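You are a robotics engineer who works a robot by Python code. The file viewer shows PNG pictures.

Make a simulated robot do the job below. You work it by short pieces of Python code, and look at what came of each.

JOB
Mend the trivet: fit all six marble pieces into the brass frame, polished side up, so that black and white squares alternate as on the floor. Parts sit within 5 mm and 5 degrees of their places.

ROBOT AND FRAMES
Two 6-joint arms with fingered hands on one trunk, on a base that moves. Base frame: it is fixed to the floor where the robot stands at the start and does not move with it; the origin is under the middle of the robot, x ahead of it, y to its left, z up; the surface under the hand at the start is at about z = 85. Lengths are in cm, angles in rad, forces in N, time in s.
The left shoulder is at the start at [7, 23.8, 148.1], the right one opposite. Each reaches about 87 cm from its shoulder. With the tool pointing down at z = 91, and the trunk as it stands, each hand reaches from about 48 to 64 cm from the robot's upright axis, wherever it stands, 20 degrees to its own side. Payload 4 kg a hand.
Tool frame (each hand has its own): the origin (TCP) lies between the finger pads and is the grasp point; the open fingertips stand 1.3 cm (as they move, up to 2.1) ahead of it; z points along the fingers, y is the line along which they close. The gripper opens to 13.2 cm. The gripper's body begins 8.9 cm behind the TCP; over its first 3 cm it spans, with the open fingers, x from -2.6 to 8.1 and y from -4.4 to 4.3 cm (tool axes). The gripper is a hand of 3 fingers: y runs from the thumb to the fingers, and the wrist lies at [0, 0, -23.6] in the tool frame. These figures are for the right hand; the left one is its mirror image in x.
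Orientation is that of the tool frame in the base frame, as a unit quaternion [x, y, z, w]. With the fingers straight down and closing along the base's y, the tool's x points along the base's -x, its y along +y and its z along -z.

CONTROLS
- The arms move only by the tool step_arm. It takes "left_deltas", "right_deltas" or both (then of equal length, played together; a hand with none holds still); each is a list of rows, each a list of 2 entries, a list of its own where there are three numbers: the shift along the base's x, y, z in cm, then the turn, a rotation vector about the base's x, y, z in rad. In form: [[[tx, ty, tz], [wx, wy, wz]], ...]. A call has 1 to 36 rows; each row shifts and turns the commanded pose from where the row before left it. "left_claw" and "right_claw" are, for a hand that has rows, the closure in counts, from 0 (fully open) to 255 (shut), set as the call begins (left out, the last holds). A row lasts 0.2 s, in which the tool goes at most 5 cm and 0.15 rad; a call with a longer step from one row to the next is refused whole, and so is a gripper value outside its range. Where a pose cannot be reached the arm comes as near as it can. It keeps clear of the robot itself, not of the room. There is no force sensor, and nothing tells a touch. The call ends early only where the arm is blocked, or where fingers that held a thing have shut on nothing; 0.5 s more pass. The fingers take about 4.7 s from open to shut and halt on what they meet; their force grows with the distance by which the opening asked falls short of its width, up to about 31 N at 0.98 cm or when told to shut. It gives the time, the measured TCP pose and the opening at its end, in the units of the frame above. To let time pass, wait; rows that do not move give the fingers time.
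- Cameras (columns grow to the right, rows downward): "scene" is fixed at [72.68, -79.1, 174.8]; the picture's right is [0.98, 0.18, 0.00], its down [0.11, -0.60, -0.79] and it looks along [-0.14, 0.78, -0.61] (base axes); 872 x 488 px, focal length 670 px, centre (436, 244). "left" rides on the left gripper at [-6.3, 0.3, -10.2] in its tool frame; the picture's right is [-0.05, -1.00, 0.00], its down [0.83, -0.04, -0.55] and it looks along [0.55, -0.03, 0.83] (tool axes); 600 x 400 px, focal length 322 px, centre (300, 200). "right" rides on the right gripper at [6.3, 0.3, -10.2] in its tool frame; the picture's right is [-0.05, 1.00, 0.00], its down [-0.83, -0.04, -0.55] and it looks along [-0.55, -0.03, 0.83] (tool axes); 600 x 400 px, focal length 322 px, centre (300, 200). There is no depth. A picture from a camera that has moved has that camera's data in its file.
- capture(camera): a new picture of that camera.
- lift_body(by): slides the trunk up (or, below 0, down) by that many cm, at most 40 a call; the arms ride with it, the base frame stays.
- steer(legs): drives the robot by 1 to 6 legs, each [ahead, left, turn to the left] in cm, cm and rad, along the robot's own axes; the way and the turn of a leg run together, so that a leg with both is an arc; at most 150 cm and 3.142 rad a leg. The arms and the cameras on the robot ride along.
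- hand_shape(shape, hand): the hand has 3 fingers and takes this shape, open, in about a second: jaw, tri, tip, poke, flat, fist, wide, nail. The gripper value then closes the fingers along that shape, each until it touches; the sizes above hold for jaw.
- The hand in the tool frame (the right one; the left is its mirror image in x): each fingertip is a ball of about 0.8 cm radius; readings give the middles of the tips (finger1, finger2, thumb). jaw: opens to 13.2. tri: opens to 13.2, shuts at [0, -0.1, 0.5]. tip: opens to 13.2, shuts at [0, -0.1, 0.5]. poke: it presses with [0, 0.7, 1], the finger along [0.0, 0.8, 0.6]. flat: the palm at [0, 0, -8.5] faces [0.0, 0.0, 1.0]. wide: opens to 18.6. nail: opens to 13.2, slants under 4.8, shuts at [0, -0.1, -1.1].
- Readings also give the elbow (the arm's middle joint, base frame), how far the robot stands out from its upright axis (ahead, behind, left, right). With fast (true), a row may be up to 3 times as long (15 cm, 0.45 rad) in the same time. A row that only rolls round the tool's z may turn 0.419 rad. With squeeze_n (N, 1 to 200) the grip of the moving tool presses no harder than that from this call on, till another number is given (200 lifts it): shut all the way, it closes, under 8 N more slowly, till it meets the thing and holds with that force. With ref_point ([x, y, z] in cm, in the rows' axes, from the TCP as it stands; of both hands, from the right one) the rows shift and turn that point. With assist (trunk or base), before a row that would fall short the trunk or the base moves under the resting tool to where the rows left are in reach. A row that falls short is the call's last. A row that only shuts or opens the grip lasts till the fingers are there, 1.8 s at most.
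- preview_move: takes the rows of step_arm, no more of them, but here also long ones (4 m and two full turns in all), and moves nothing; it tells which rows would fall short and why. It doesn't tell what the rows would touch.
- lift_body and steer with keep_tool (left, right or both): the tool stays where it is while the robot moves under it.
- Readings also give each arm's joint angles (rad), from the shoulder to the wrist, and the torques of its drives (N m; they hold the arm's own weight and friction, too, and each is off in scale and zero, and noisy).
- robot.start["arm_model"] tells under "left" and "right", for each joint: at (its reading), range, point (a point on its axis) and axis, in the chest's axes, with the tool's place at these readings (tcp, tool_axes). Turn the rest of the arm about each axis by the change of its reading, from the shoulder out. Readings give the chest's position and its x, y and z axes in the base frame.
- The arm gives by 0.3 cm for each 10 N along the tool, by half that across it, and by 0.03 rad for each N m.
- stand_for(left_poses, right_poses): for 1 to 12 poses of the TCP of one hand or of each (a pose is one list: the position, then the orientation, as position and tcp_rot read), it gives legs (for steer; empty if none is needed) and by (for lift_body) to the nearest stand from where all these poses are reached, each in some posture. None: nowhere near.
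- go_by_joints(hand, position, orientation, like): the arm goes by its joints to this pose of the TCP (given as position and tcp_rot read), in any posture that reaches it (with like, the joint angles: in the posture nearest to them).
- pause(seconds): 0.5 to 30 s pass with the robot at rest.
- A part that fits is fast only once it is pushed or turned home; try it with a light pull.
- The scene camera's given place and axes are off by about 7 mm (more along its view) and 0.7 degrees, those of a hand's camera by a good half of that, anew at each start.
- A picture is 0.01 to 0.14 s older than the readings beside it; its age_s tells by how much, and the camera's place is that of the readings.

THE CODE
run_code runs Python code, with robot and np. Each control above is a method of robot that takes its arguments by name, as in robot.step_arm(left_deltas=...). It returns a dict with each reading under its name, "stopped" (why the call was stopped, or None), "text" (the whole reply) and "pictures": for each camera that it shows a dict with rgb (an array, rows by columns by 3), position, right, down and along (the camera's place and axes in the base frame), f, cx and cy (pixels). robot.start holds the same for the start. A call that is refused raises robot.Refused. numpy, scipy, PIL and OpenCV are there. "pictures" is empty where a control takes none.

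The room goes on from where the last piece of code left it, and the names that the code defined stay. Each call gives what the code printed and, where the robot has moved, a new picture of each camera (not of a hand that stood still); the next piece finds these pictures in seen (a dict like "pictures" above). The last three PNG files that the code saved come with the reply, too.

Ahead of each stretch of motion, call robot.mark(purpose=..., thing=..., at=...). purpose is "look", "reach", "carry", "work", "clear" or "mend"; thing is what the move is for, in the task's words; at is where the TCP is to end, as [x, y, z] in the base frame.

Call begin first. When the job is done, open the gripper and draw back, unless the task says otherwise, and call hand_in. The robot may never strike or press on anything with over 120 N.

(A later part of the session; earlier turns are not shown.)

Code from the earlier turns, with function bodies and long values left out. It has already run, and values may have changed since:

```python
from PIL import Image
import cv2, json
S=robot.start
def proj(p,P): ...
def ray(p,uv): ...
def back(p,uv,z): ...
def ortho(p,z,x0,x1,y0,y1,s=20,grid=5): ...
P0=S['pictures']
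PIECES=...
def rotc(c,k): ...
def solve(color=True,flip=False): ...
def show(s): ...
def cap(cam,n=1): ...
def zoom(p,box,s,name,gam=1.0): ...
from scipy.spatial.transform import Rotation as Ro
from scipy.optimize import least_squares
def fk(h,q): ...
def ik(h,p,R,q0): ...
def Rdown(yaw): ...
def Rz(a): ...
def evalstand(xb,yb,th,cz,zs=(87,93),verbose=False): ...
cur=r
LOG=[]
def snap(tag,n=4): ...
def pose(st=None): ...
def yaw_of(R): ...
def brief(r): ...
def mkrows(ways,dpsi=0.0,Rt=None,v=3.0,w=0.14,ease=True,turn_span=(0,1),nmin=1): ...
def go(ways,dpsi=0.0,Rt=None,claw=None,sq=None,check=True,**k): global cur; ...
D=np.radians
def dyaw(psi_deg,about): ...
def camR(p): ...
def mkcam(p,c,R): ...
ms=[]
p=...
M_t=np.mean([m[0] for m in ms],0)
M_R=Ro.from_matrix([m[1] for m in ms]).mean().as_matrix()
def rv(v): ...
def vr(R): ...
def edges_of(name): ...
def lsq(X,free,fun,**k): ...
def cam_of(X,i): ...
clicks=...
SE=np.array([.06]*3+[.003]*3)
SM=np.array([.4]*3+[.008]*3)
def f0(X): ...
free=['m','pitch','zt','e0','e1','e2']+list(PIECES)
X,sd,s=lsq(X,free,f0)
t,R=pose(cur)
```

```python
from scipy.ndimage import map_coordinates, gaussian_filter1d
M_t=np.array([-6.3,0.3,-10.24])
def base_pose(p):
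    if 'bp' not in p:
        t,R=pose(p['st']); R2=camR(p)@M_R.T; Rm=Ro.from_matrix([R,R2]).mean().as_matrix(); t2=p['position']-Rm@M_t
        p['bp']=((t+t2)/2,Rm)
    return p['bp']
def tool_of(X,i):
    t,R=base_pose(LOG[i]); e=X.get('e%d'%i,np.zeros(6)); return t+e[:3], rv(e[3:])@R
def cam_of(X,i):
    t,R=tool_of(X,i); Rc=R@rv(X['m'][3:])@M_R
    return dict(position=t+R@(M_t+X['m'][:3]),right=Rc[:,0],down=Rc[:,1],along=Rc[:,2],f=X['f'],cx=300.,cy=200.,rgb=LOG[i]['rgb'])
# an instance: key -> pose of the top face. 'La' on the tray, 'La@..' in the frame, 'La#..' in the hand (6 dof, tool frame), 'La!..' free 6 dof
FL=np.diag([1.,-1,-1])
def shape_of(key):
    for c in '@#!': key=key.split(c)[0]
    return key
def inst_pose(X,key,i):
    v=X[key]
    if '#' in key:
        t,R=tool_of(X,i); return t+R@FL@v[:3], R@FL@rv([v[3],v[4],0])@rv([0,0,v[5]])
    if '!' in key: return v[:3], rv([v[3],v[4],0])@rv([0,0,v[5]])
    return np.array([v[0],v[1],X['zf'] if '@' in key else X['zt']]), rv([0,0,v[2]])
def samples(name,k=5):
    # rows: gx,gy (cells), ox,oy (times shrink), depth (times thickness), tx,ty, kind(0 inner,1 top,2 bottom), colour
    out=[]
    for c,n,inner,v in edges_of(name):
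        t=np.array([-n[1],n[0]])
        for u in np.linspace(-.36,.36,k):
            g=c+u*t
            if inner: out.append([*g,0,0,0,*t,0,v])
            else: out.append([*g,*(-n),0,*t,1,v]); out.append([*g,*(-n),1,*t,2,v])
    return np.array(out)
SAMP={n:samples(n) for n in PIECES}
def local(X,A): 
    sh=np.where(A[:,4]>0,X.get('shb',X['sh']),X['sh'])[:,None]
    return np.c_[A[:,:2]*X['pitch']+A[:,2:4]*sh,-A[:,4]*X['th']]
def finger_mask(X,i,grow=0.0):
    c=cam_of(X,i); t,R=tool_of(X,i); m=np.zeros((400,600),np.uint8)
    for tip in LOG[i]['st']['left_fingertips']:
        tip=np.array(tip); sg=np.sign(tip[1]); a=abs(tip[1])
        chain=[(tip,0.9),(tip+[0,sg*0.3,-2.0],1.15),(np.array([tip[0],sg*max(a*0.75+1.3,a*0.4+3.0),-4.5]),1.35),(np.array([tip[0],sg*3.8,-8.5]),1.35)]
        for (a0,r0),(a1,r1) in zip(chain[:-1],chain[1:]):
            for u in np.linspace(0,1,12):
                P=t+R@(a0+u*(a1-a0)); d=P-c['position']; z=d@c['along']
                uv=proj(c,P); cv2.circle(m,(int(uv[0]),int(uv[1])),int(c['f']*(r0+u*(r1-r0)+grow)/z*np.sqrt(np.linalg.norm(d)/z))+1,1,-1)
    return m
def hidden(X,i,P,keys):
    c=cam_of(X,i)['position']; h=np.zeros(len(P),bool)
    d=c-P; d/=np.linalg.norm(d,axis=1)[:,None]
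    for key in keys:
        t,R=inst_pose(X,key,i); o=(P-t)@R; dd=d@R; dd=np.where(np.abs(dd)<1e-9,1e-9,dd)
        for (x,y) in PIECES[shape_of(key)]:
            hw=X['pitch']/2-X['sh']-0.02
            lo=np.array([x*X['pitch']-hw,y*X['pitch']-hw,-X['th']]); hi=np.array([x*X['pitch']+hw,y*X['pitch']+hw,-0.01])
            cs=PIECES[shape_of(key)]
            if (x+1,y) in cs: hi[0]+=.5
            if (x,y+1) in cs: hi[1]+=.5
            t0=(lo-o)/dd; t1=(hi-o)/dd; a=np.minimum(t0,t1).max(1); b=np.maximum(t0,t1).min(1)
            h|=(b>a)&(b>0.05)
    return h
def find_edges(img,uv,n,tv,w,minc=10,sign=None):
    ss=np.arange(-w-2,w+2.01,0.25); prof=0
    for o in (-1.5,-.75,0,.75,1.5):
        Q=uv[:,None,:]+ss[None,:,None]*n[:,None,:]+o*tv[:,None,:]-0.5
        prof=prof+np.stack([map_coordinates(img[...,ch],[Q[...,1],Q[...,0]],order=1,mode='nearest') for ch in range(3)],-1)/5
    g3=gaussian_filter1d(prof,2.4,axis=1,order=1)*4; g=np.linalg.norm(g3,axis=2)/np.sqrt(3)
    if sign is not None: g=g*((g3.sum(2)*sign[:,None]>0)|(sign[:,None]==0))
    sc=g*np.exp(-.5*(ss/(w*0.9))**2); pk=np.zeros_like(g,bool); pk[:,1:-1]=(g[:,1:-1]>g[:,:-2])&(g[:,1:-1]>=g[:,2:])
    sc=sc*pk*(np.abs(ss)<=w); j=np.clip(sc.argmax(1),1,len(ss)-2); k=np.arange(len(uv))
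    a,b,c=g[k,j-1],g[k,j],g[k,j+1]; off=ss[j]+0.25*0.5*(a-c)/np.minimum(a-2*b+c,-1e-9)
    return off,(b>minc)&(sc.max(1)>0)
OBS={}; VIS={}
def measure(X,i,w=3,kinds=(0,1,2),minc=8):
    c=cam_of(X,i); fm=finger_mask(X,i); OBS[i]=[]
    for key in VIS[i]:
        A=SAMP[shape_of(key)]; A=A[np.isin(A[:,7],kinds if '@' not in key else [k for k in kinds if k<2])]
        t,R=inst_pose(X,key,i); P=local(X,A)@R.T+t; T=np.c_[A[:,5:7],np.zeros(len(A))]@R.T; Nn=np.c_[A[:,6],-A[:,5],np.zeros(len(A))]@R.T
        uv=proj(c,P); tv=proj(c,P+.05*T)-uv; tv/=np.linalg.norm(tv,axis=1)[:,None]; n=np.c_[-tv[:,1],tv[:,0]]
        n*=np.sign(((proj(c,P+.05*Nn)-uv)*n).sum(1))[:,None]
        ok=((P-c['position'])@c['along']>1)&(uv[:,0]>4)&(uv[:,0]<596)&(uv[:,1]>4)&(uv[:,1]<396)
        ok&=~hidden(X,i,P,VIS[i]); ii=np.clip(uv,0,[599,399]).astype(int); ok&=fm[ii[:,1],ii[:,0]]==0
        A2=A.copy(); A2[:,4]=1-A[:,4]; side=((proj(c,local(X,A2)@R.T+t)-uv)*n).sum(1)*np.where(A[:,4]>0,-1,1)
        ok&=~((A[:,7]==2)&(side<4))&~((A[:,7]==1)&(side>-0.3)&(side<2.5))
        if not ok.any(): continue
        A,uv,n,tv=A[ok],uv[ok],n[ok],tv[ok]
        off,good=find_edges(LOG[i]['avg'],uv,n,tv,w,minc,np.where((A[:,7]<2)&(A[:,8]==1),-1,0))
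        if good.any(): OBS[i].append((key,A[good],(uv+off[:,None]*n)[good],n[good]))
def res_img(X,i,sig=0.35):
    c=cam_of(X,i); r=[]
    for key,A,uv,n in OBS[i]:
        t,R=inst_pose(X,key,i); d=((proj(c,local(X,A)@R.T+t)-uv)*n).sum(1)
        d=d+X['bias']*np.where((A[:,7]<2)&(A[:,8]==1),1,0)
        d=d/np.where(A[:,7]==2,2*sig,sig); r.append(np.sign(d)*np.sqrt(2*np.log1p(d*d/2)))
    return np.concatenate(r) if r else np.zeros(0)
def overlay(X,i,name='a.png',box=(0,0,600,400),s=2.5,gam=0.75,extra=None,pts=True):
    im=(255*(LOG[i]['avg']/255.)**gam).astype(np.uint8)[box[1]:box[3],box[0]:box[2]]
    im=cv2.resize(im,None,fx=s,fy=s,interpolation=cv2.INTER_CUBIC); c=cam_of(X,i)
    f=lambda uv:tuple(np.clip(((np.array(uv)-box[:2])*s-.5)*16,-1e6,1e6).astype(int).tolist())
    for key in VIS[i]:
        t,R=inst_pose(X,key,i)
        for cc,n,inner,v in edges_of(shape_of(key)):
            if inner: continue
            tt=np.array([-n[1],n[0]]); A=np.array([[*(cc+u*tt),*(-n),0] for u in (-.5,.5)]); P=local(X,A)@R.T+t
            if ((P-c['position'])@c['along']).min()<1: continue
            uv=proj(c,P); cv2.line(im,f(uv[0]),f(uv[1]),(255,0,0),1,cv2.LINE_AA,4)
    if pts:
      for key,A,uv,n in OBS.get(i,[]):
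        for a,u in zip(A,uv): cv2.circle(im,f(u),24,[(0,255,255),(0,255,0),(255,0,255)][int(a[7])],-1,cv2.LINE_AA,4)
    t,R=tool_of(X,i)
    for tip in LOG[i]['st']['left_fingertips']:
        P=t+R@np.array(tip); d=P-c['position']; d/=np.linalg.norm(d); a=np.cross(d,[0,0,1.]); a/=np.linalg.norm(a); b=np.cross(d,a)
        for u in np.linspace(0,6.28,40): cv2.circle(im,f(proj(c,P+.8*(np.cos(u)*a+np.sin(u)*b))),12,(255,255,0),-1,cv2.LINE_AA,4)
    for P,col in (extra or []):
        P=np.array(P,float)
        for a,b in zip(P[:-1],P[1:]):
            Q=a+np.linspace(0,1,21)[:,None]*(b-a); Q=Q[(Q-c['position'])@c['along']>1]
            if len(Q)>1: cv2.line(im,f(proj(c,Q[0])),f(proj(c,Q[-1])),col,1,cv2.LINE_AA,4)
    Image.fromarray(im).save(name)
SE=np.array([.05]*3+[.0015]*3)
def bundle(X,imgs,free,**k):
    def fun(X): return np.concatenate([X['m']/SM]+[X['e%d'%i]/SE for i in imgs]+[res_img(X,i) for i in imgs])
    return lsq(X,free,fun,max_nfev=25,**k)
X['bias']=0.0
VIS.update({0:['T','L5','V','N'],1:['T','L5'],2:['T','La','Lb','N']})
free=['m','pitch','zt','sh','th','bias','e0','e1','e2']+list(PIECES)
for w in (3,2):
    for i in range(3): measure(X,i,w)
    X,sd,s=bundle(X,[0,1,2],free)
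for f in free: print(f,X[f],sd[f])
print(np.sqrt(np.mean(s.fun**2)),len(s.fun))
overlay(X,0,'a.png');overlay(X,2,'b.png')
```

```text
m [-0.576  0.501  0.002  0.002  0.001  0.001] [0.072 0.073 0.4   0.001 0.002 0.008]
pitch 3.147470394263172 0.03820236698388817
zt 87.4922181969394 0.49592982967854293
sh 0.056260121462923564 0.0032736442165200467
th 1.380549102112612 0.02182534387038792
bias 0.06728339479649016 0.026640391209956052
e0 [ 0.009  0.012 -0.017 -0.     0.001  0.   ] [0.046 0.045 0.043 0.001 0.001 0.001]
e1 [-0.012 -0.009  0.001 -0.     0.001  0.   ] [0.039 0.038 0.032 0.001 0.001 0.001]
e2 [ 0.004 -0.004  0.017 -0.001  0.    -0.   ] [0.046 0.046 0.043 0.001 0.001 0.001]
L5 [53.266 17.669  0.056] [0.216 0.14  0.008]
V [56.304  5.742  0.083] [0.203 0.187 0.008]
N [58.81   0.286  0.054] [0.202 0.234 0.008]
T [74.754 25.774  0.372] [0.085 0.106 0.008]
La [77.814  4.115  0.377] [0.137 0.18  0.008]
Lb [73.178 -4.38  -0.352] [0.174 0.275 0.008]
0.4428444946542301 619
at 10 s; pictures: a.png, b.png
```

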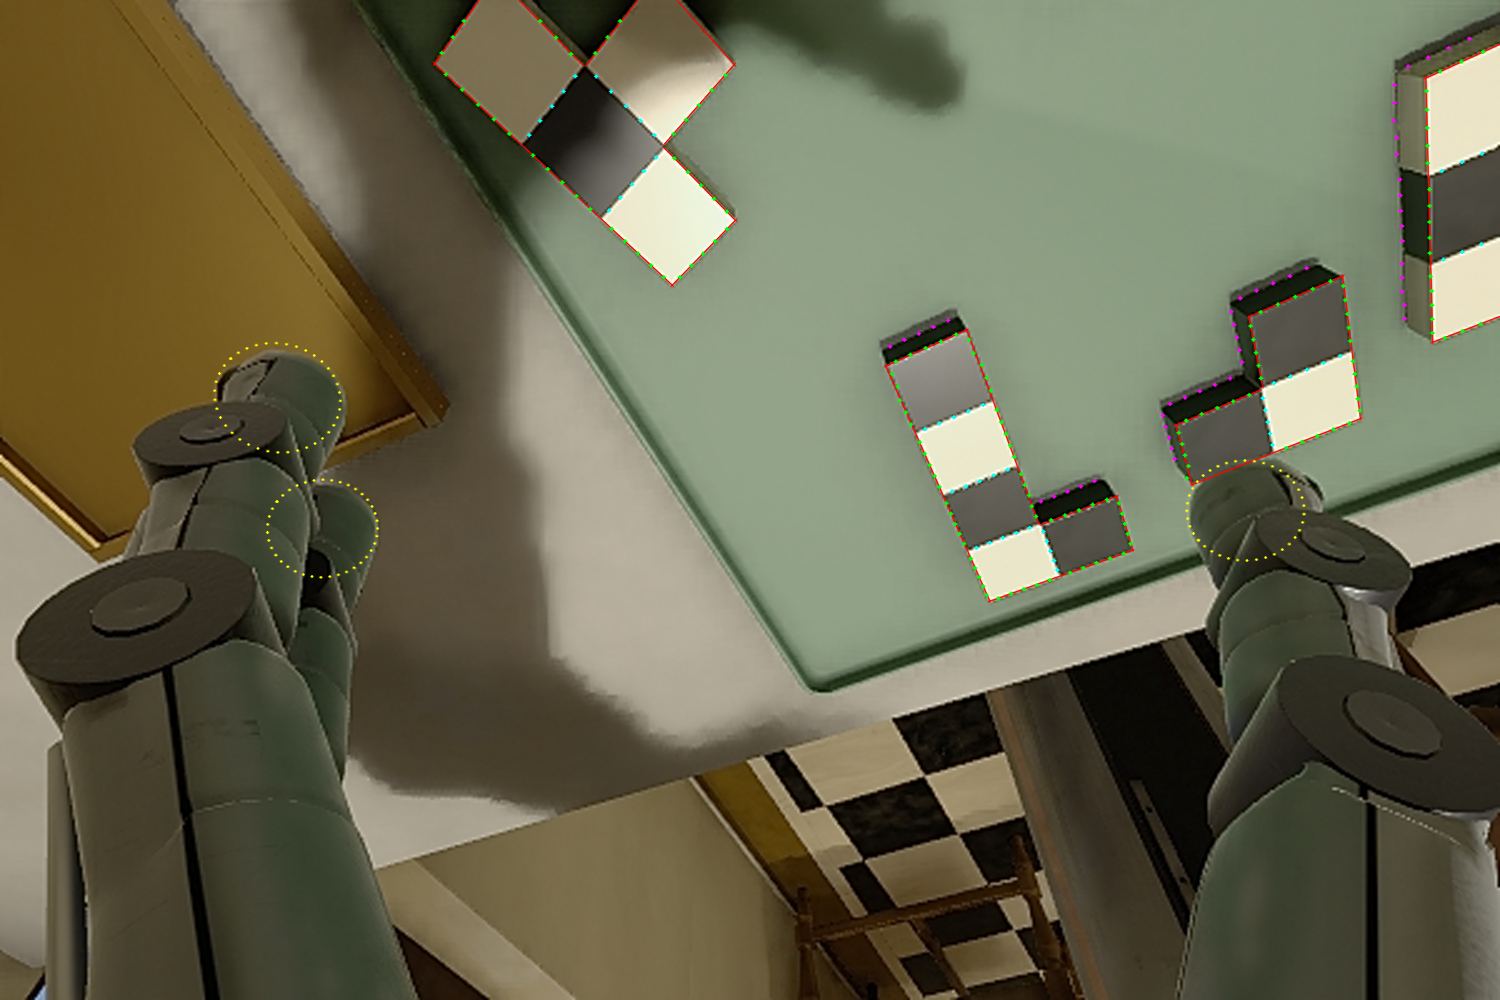

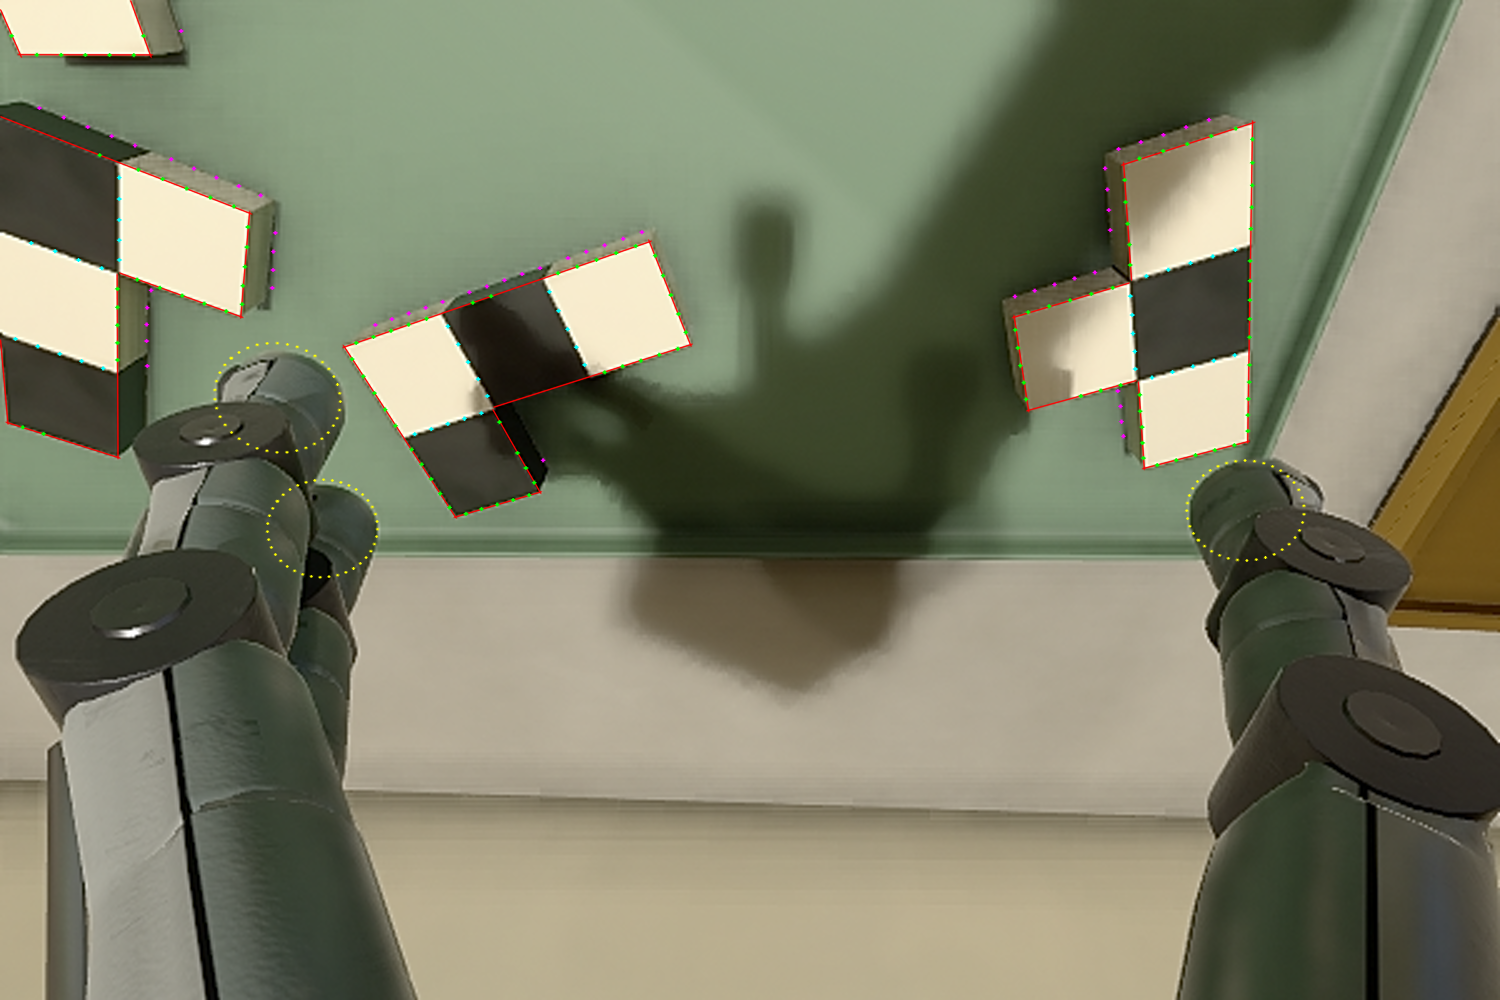

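```python
def onpiece(n,xy,X_=None):
    v=(X_ or X)[n]; return v[:2]+Rz(v[2])[:2,:2]@np.array(xy,float)
g=onpiece('La',(0,2.75)); psi=np.degrees(X['La'][2])-90
go([[g[0],g[1],92.0]],dyaw(psi,-70),Rdown(D(psi)),claw=150)
def newimg(tag,vis,n=4):
    p=snap(tag,n); i=len(LOG)-1; X['e%d'%i]=np.zeros(6); VIS[i]=list(vis); return i
i=newimg('overLa',['La','Lb','N'])
overlay(X,i,'a.png')
zoom(LOG[0],(440,0,600,200),6,'b.png',0.7)
```

```text
10 rows
stopped None t 11.9 p [76.74  6.77 92.12] psi -68.81 z axis [-0.003 -0.001 -1.   ] gap 5.42 tips [[-1.24, 3.52, 0.53], [1.18, 3.48, 0.53], [0.05, -3.59, 0.4]] 
 q [0.421, 0.087, 0.0, 1.36, 0.084, -1.78, -2.328] tq [13.43, 0.61, 0.17, 6.15, -0.05, -0.05, 0.02] chest [16.24, 6.54, 140.11]
at 12 s; pictures: scene, left, a.png, b.png
```

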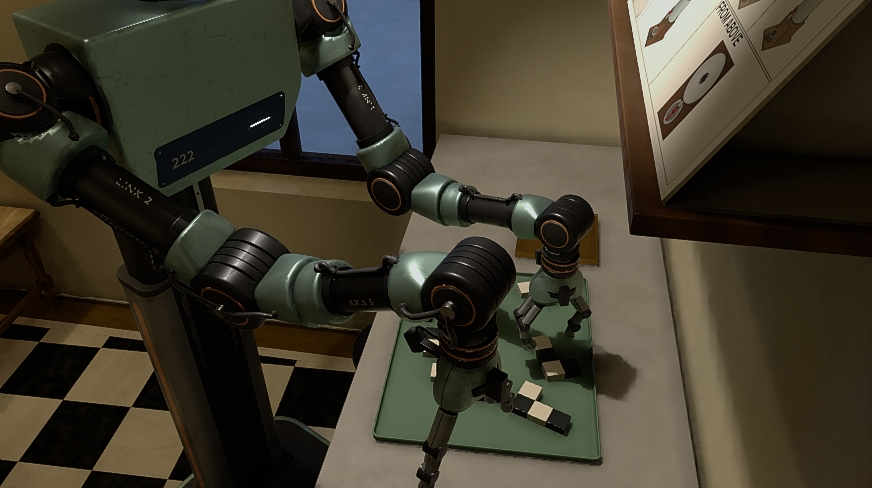

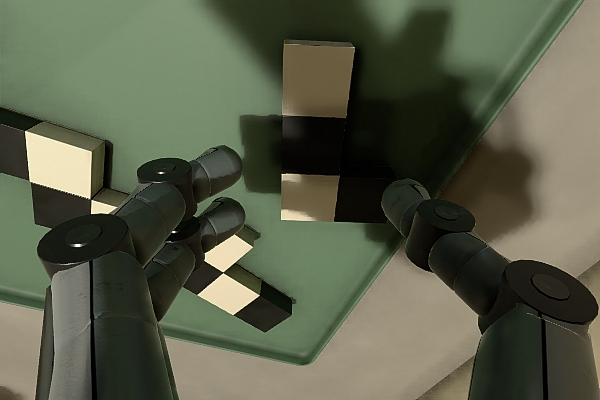

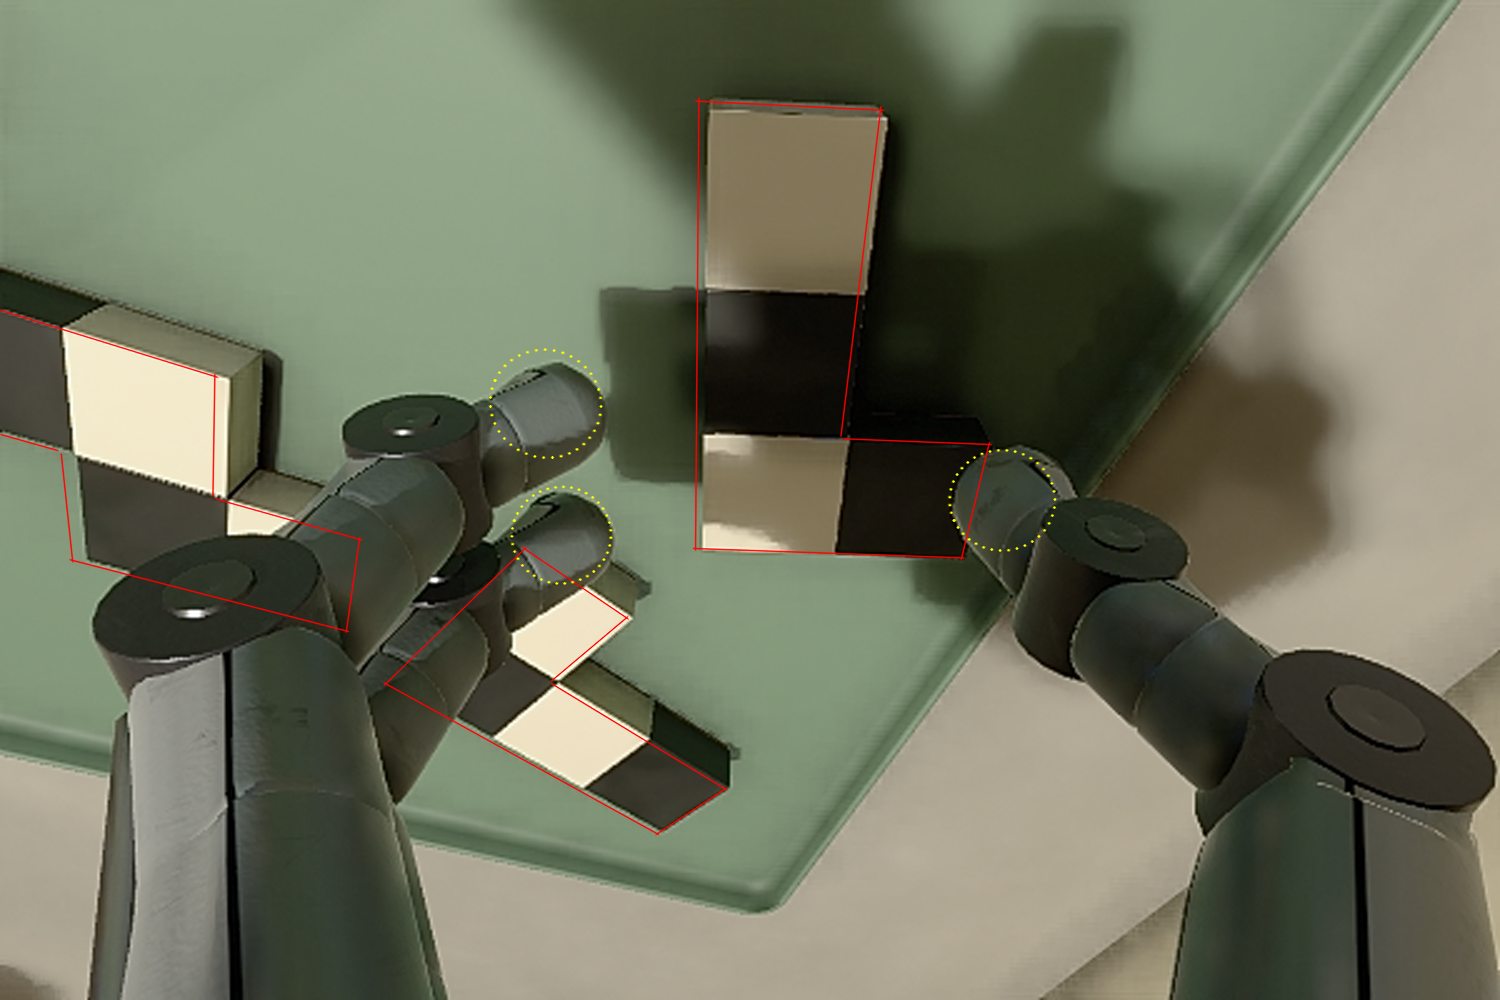

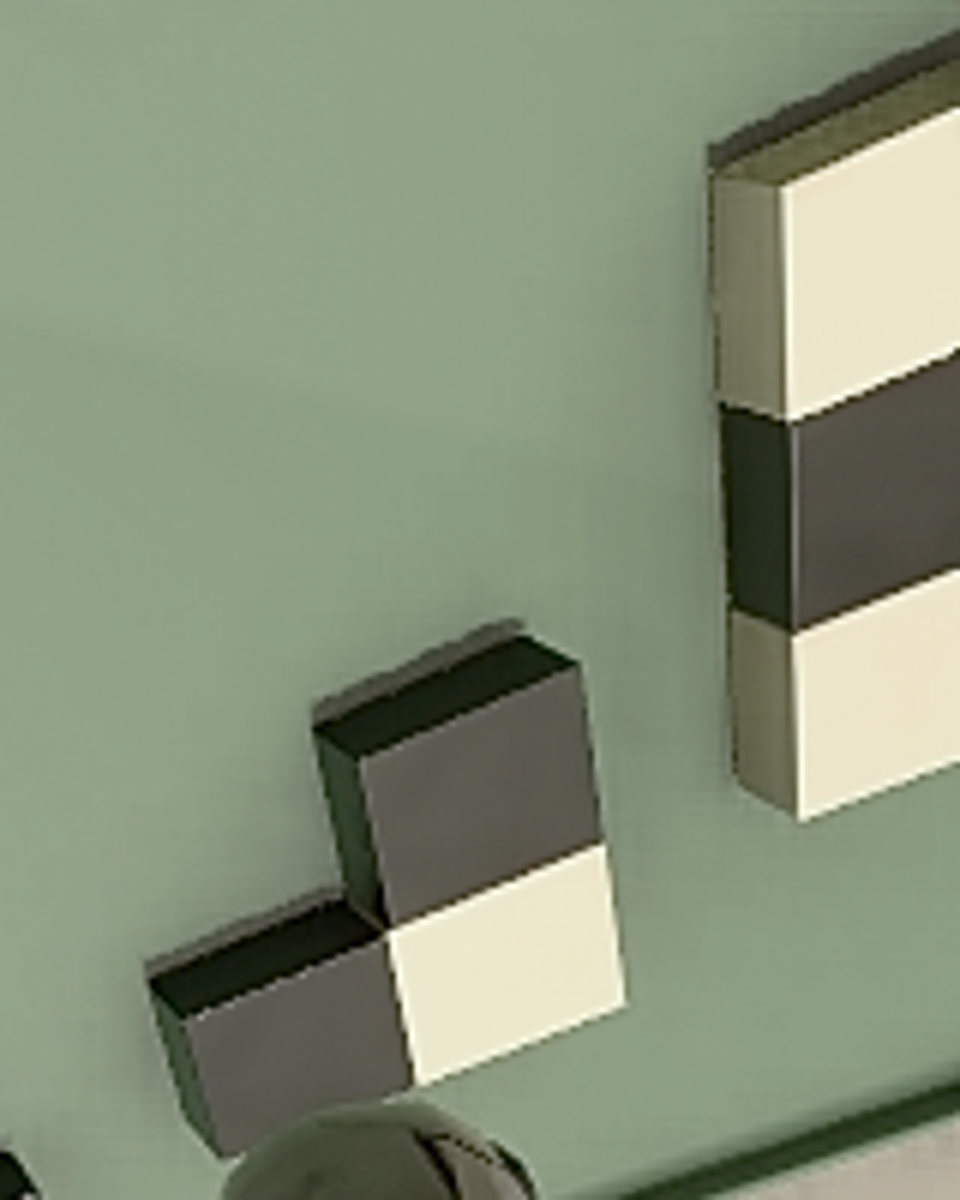

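```python
def toolcam(X):
    Rc=rv(X['m'][3:])@M_R
    return dict(position=M_t+X['m'][:3],right=Rc[:,0],down=Rc[:,1],along=Rc[:,2],f=X['f'],cx=300.,cy=200.)
def backx(c,uv,x):
    r=ray(c,np.array(uv,float)); return c['position']+r*(x-c['position'][0])/r[0]
tc=toolcam(X)
J={}
for nm,uvs,x in (('f',[(84,171),(56,242),(163,168),(84,235)],-2.05),('t',[(533,217),(556,289),(446,212),(551,286)],-0.95)):
    J[nm]=np.array([backx(tc,u,x) for u in uvs]); print(nm,J[nm])
def finger_mask(X,i,grow=0.0):
    c=toolcam(X); m=np.zeros((400,600),np.uint8)
    for k,tip in enumerate(LOG[i]['st']['left_fingertips']):
        tip=np.array(tip); sg=np.sign(tip[1]); a=abs(tip[1]); Jq=J['t' if k==2 else 'f'].copy(); Jq[:,0]=tip[0]
        u=(7.45-a)/(7.45-3.53)
        chain=[(tip,0.88),(Jq[0]+u*(Jq[2]-Jq[0]),1.15),(Jq[1]+u*(Jq[3]-Jq[1]),1.3),(np.array([tip[0],sg*3.6,-8.5]),1.3)]
        for (a0,r0),(a1,r1) in zip(chain[:-1],chain[1:]):
            for u in np.linspace(0,1,12):
                P=a0+u*(a1-a0); d=P-c['position']; dn=d/np.linalg.norm(d); a=np.cross(dn,[0,0,1.]); a/=np.linalg.norm(a); b=np.cross(dn,a)
                w=np.linspace(0,6.28,20)[:,None]; Q=P+(r0+u*(r1-r0)+grow)*(np.cos(w)*a+np.sin(w)*b)
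                cv2.fillConvexPoly(m,np.clip(proj(c,Q),-3000,3000).astype(np.int32),1)
    return cv2.dilate(m,np.ones((5,5),np.uint8))
# fingertip outlines, inner arcs
TIPO=[]
def measure_tips(X,i,w=4):
    c=toolcam(X); out=[]
    for k,tip in enumerate(LOG[i]['st']['left_fingertips']):
        P=np.array(tip); P[0]=[-1.2,1.2,0][k]; uv0=proj(c,P)
        d=P-c['position']; dn=d/np.linalg.norm(d); a=np.array([0,-np.sign(P[1]),0.]); a-=dn*(a@dn); a/=np.linalg.norm(a); b=np.cross(dn,a); b*=np.sign(-b[0])
        ws=np.linspace(-0.9,1.0,14)[:,None]; uv=proj(c,P+X['rb'][k//2]*(np.cos(ws)*a+np.sin(ws)*b)); n=uv-uv0; n/=np.linalg.norm(n,axis=1)[:,None]
        off,good=find_edges(LOG[i]['avg'],uv,n,np.c_[n[:,1],-n[:,0]],w,5)
        out.append((i,k,P,(uv+off[:,None]*n)[good]))
    return out
def res_tips(X):
    c=toolcam(X); r=[(X['rb']-0.8)/0.05]
    for i,k,P,uv in TIPO:
        if len(uv)==0: continue
        d=ray(c,uv); d/=np.linalg.norm(d,axis=1)[:,None]; e=(np.linalg.norm(np.cross(d,P-c['position']),axis=1)-X['rb'][k//2])/0.15
        r.append(np.sign(e)*np.sqrt(np.log1p(e*e*2)/2))
    return np.concatenate(r)
def bundle(X,imgs,free,**k):
    def fun(X): return np.concatenate([X['m']/SM]+([res_tips(X)] if 'm' in free else [])+[X['e%d'%i]/SE for i in imgs]+[res_img(X,i) for i in imgs])
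    return lsq(X,free,fun,max_nfev=25,**k)
def locate(X,i,free,ws=(7,4,2),loose=1.0):
    for w in ws:
        measure(X,i,w,kinds=(0,1) if w>2.5 else (0,1,2))
        sg=max(0.35,w/4.)
        X,sd,s=lsq(X,free,lambda X:np.concatenate([X['e%d'%i]/SE/loose,res_img(X,i,sg)]),max_nfev=30)
    return X,sd,s
X['rb']=np.array([.8,.8])
X,sd,s=locate(X,3,['e3'],loose=5); print(X['e3'])
TIPO=sum([measure_tips(X,i) for i in (0,2,3)],[])
free=['m','rb','pitch','zt','sh','th','bias','e0','e1','e2','e3']+list(PIECES)
X,sd,s=bundle(X,[0,1,2,3],free)
TIPO=sum([measure_tips(X,i,3) for i in (0,2,3)],[])
for i in range(4): measure(X,i,2)
X,sd,s=bundle(X,[0,1,2,3],free)
for f in free: print(f,X[f],sd[f])
print(np.sqrt(np.mean(s.fun**2)),len(s.fun))
overlay(X,3,'a.png')
```

```text
f [[-2.05   6.826 -1.971]
 [-2.05   5.753 -5.018]
 [-2.05   4.687 -1.589]
 [-2.05   5.307 -4.761]]
t [[-0.95  -7.156 -1.819]
 [-0.95  -5.852 -4.868]
 [-0.95  -4.299 -1.734]
 [-0.95  -5.787 -4.776]]
[-0.185  0.08   0.154 -0.     0.002  0.001]
m [-0.644  0.577  0.113  0.002  0.001 -0.001] [0.031 0.033 0.055 0.001 0.001 0.003]
rb [0.8  0.84] [0.03  0.032]
pitch 3.197039251584151 0.01459928485483941
zt 87.00491028860655 0.11105420993785763
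sh 0.05863888667908651 0.0027458657741190225
th 1.4211254007522502 0.012989188558004865
bias 0.08111768173640531 0.02349855637531741
e0 [ 0.024  0.013  0.016 -0.001  0.001  0.   ] [0.04  0.04  0.035 0.001 0.001 0.001]
e1 [-0.03   0.013 -0.004 -0.     0.001 -0.   ] [0.035 0.035 0.03  0.001 0.001 0.001]
e2 [ 0.035 -0.004 -0.024 -0.001  0.    -0.   ] [0.038 0.034 0.028 0.001 0.001 0.001]
e3 [-0.029 -0.022  0.012 -0.     0.001  0.   ] [0.041 0.039 0.04  0.001 0.001 0.001]
L5 [53.004 17.634  0.058] [0.094 0.072 0.004]
V [56.118  5.53   0.085] [0.083 0.081 0.004]
N [58.673 -0.002  0.055] [0.082 0.094 0.004]
T [74.809 25.91   0.375] [0.044 0.055 0.003]
La [77.965  3.915  0.379] [0.054 0.059 0.004]
Lb [73.271 -4.725 -0.351] [0.073 0.095 0.004]
0.4242710121159933 904
at 12 s; pictures: a.png
```

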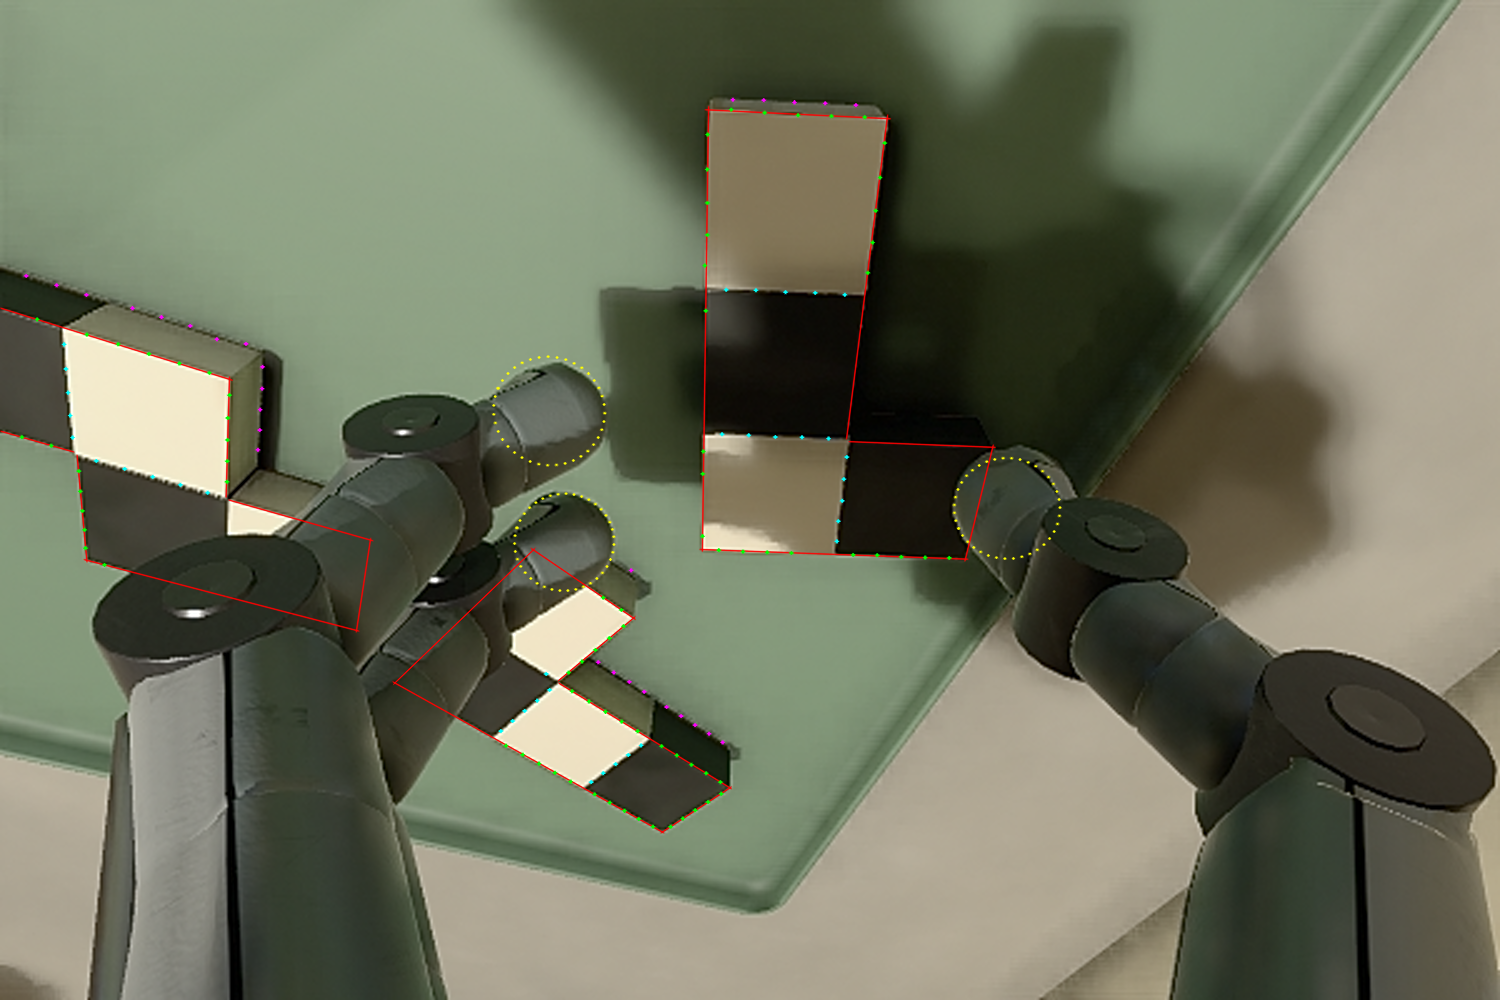

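```python
def zoom(p,box,s,name,gam=1.0,gain=1.0):
    im=np.clip(255*(gain*p['avg']/255.)**gam,0,255).astype(np.uint8)
    im=Image.fromarray(im).crop(box); im.resize((int(im.width*s),int(im.height*s)),Image.BICUBIC).save(name)
zoom(LOG[1],(180,220,380,360),7,'a.png',0.8,1.8)
zoom(LOG[0],(0,0,200,230),6,'b.png',0.8,1.6)
zoom(LOG[2],(520,110,600,270),8,'c.png',0.8,1.8)
```

```text
at 12 s; pictures: a.png, b.png, c.png
```

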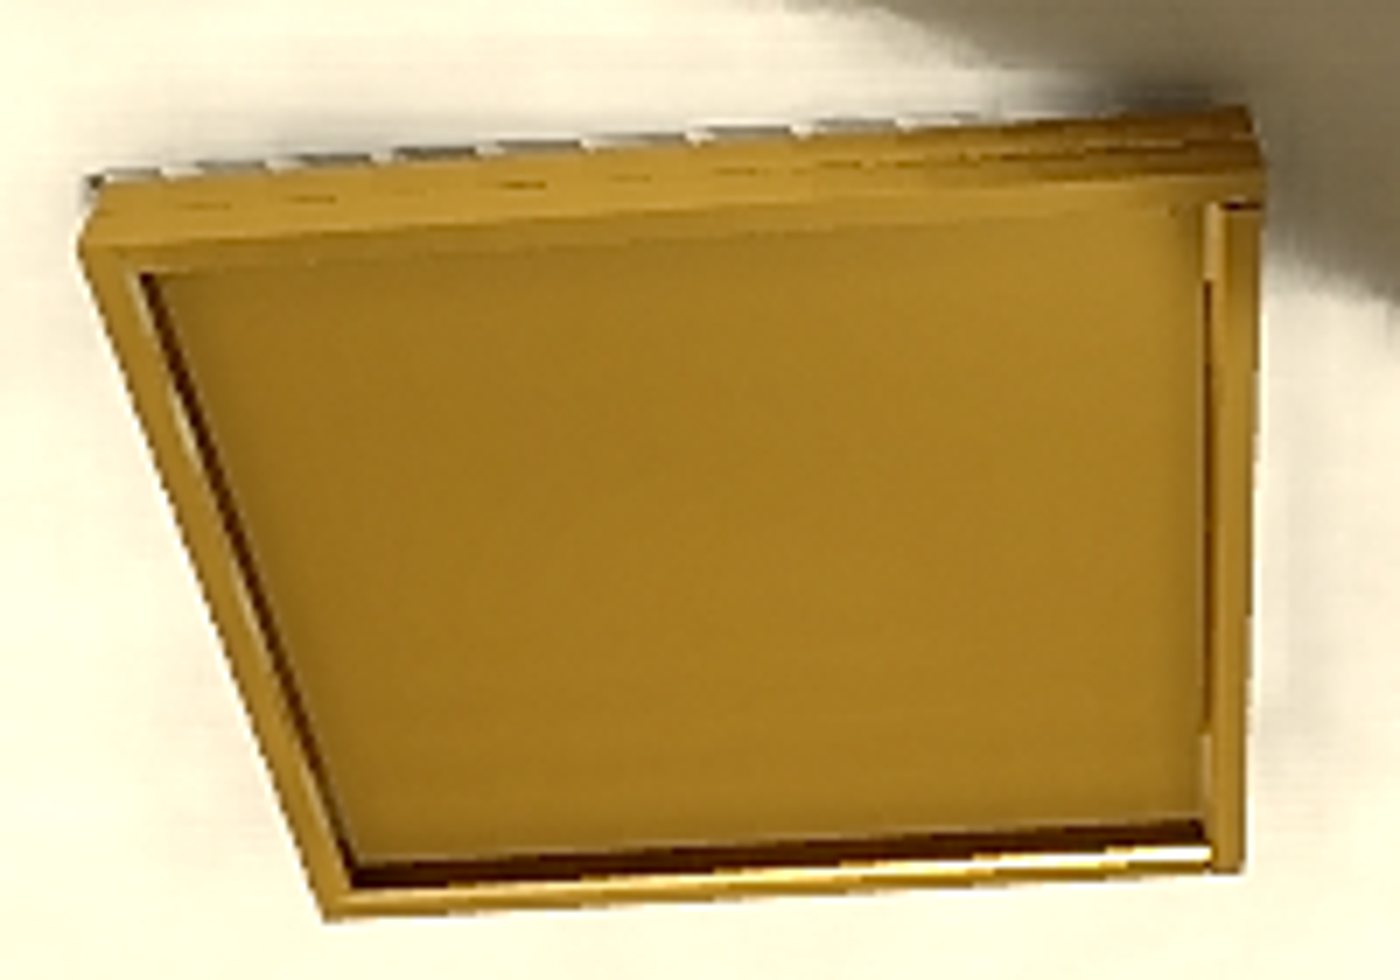

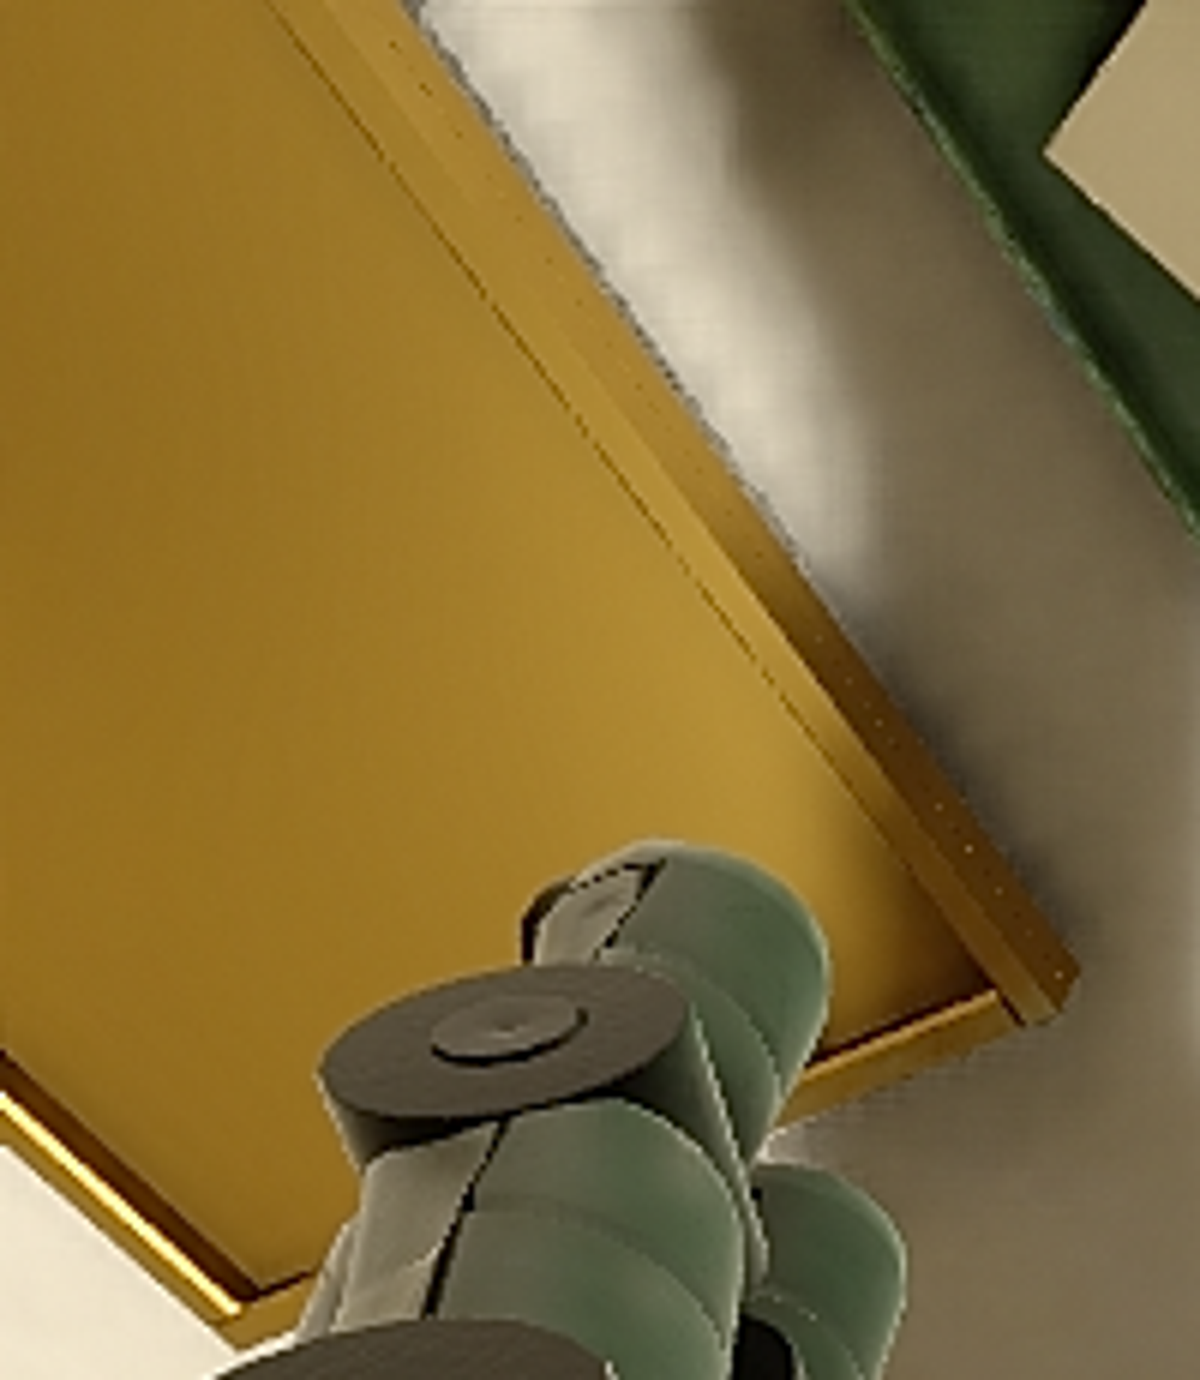

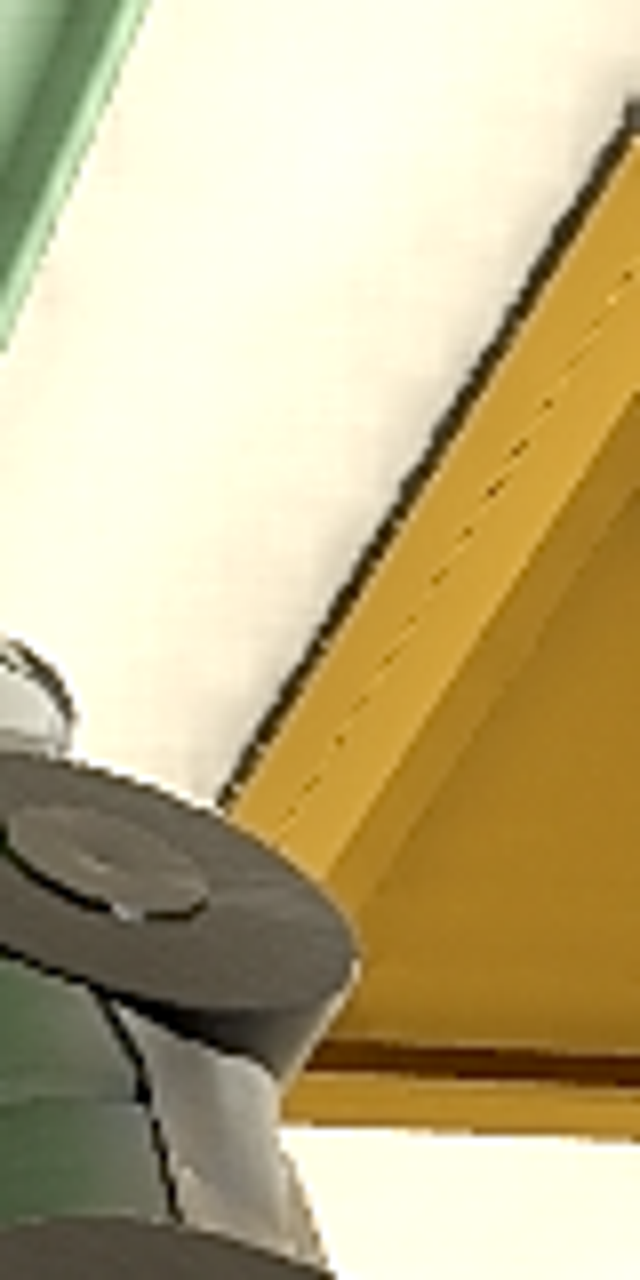

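```python
# frame: F=[x,y,theta]; G=[a,b,cw, z0,zfl,zc,zr]
X['F']=np.array([78,45.,0.01]); X['G']=np.array([8.9,8.1,0.3,85,85.6,86,86.3])
def ring(X,kind):
    a,b,cw,z0,zfl,zc,zr=X['G']
    return {'ob':(a,z0),'seam':(a,zfl),'ot':(a,zr),'ct':(b+cw,zr),'cb':(b,zc),'fl':(b,zfl)}[kind]
def Fw(X,P,key='F'): return np.asarray(P,float)@rv([0,0,X[key][2]]).T+[X[key][0],X[key][1],0]
SIDE={'S':((-1,-1),(1,-1)),'N':((-1,1),(1,1)),'W':((-1,-1),(-1,1)),'E':((1,-1),(1,1))}
FO={}; FKEY={}
def addF(i,box,s,kind,sides,pts,sig=0.4):
    for sd_ in sides: FO.setdefault(i,[]).append((kind,sd_,np.array(pts,float)/s+box,sig))
b1=(180,220);b0=(0,0);b2=(520,110)
for k,sd_,p in [('ot','ES',(78,243)),('ot','WS',(1267,170)),('ot','WN',(1243,872)),('ot','EN',(322,922)),('ob','ES',(102,185)),('ob','WS',(1247,106)),('fl','EN',(362,865)),('fl','WN',(1205,820)),('seam','S',(520,184)),('seam','S',(310,199)),('cb','N',(700,872))]: addF(1,b1,7,k,sd_,[p])
for k,sd_,p in [('ot','WS',(1060,1013)),('ot','WN',(243,1350)),('ob','WS',(1081,970)),('fl','WN',(265,1293)),('ob','S',(405,10)),('seam','S',(968,848)),('seam','S',(425,88)),('fl','N',(3,1050)),('ot','N',(3,1145)),('cb','N',(100,1180)),('ct','N',(100,1200))]: addF(0,b0,6,k,sd_,[p])
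for k,sd_,p in [('ob','S',[(228,812),(636,140)]),('ot','S',[(325,882),(636,400)]),('seam','S',[(342,740),(548,402)]),('ct','S',[(352,922),(636,495)]),('ot','E',[(290,1125),(630,1141)]),('fl','E',[(320,1040),(630,1053)]),('cb','E',[(320,1072),(630,1086)])]: addF(2,b2,8,k,sd_,p)
def res_frame(X,i):
    r=[]
    if not FO.get(i): return np.zeros(0)
    c=cam_of(X,i)
    for kind,sd_,uv,sig in FO[i]:
        h,z=ring(X,kind); A,B=Fw(X,[[u*h,v*h,z] for u,v in SIDE[sd_]],FKEY.get(i,'F'))
        n=np.cross(A-c['position'],B-c['position']); n/=np.hypot(n@c['right'],n@c['down'])
        d=(ray(c,uv)@n)*c['f']/sig; r.append(np.sign(d)*np.sqrt(4*np.log1p(d*d/4)))
    return np.concatenate(r)
X,sd,s=lsq(X,['F','G'],lambda X:np.concatenate([res_frame(X,i) for i in (0,1,2)]))
print(X['F'],X['G'],sd,s.fun.round(1))
def frame_lines(X,kinds=('ob','ot','ct','cb','fl'),key='F'):
    col={'ob':(0,0,255),'ot':(0,255,0),'ct':(0,255,255),'cb':(255,0,255),'fl':(255,255,255)}
    return [(Fw(X,[[u*ring(X,k)[0],v*ring(X,k)[0],ring(X,k)[1]] for u,v in ((-1,-1),(1,-1),(1,1),(-1,1),(-1,-1))],key),col[k]) for k in kinds]
overlay(X,0,'a.png',(0,0,330,280),4,extra=frame_lines(X))
Image.fromarray(np.hstack([ortho(dict(cam_of(X,i),rgb=np.clip(LOG[i]['avg']*1.6,0,255).astype(np.uint8)),86.0,68,86,18,34,28) for i in (0,1,2)])).save('b.png')
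```

```text
[77.271 44.774 -0.006] [ 8.691  8.072  0.045 85.427 86.126 86.687 86.889] {'F': array([0.015, 0.048, 0.001]), 'G': array([0.019, 0.029, 0.039, 0.045, 0.046, 0.054, 0.04 ])} [ 0.   1.3  0.9  1.9  1.2 -0.7 -0.4 -0.4  0.2 -0.2  0.1  0.1 -0.5 -0.1 -0.9 -1.1  2.  -0.9  0.4  0.1  0.2  0.4  0.3  0.6 -0.5  0.4  0.  -1.7 -0.2 -0.3 -0.9
  0.7  0.4  0.3  0.5 -0.  -0.1 -0.6 -0.7  0.3  0.2 -0.8  0.5  0.2  0.  -0.8  0.3 -0.2]
at 12 s; pictures: a.png, b.png
```

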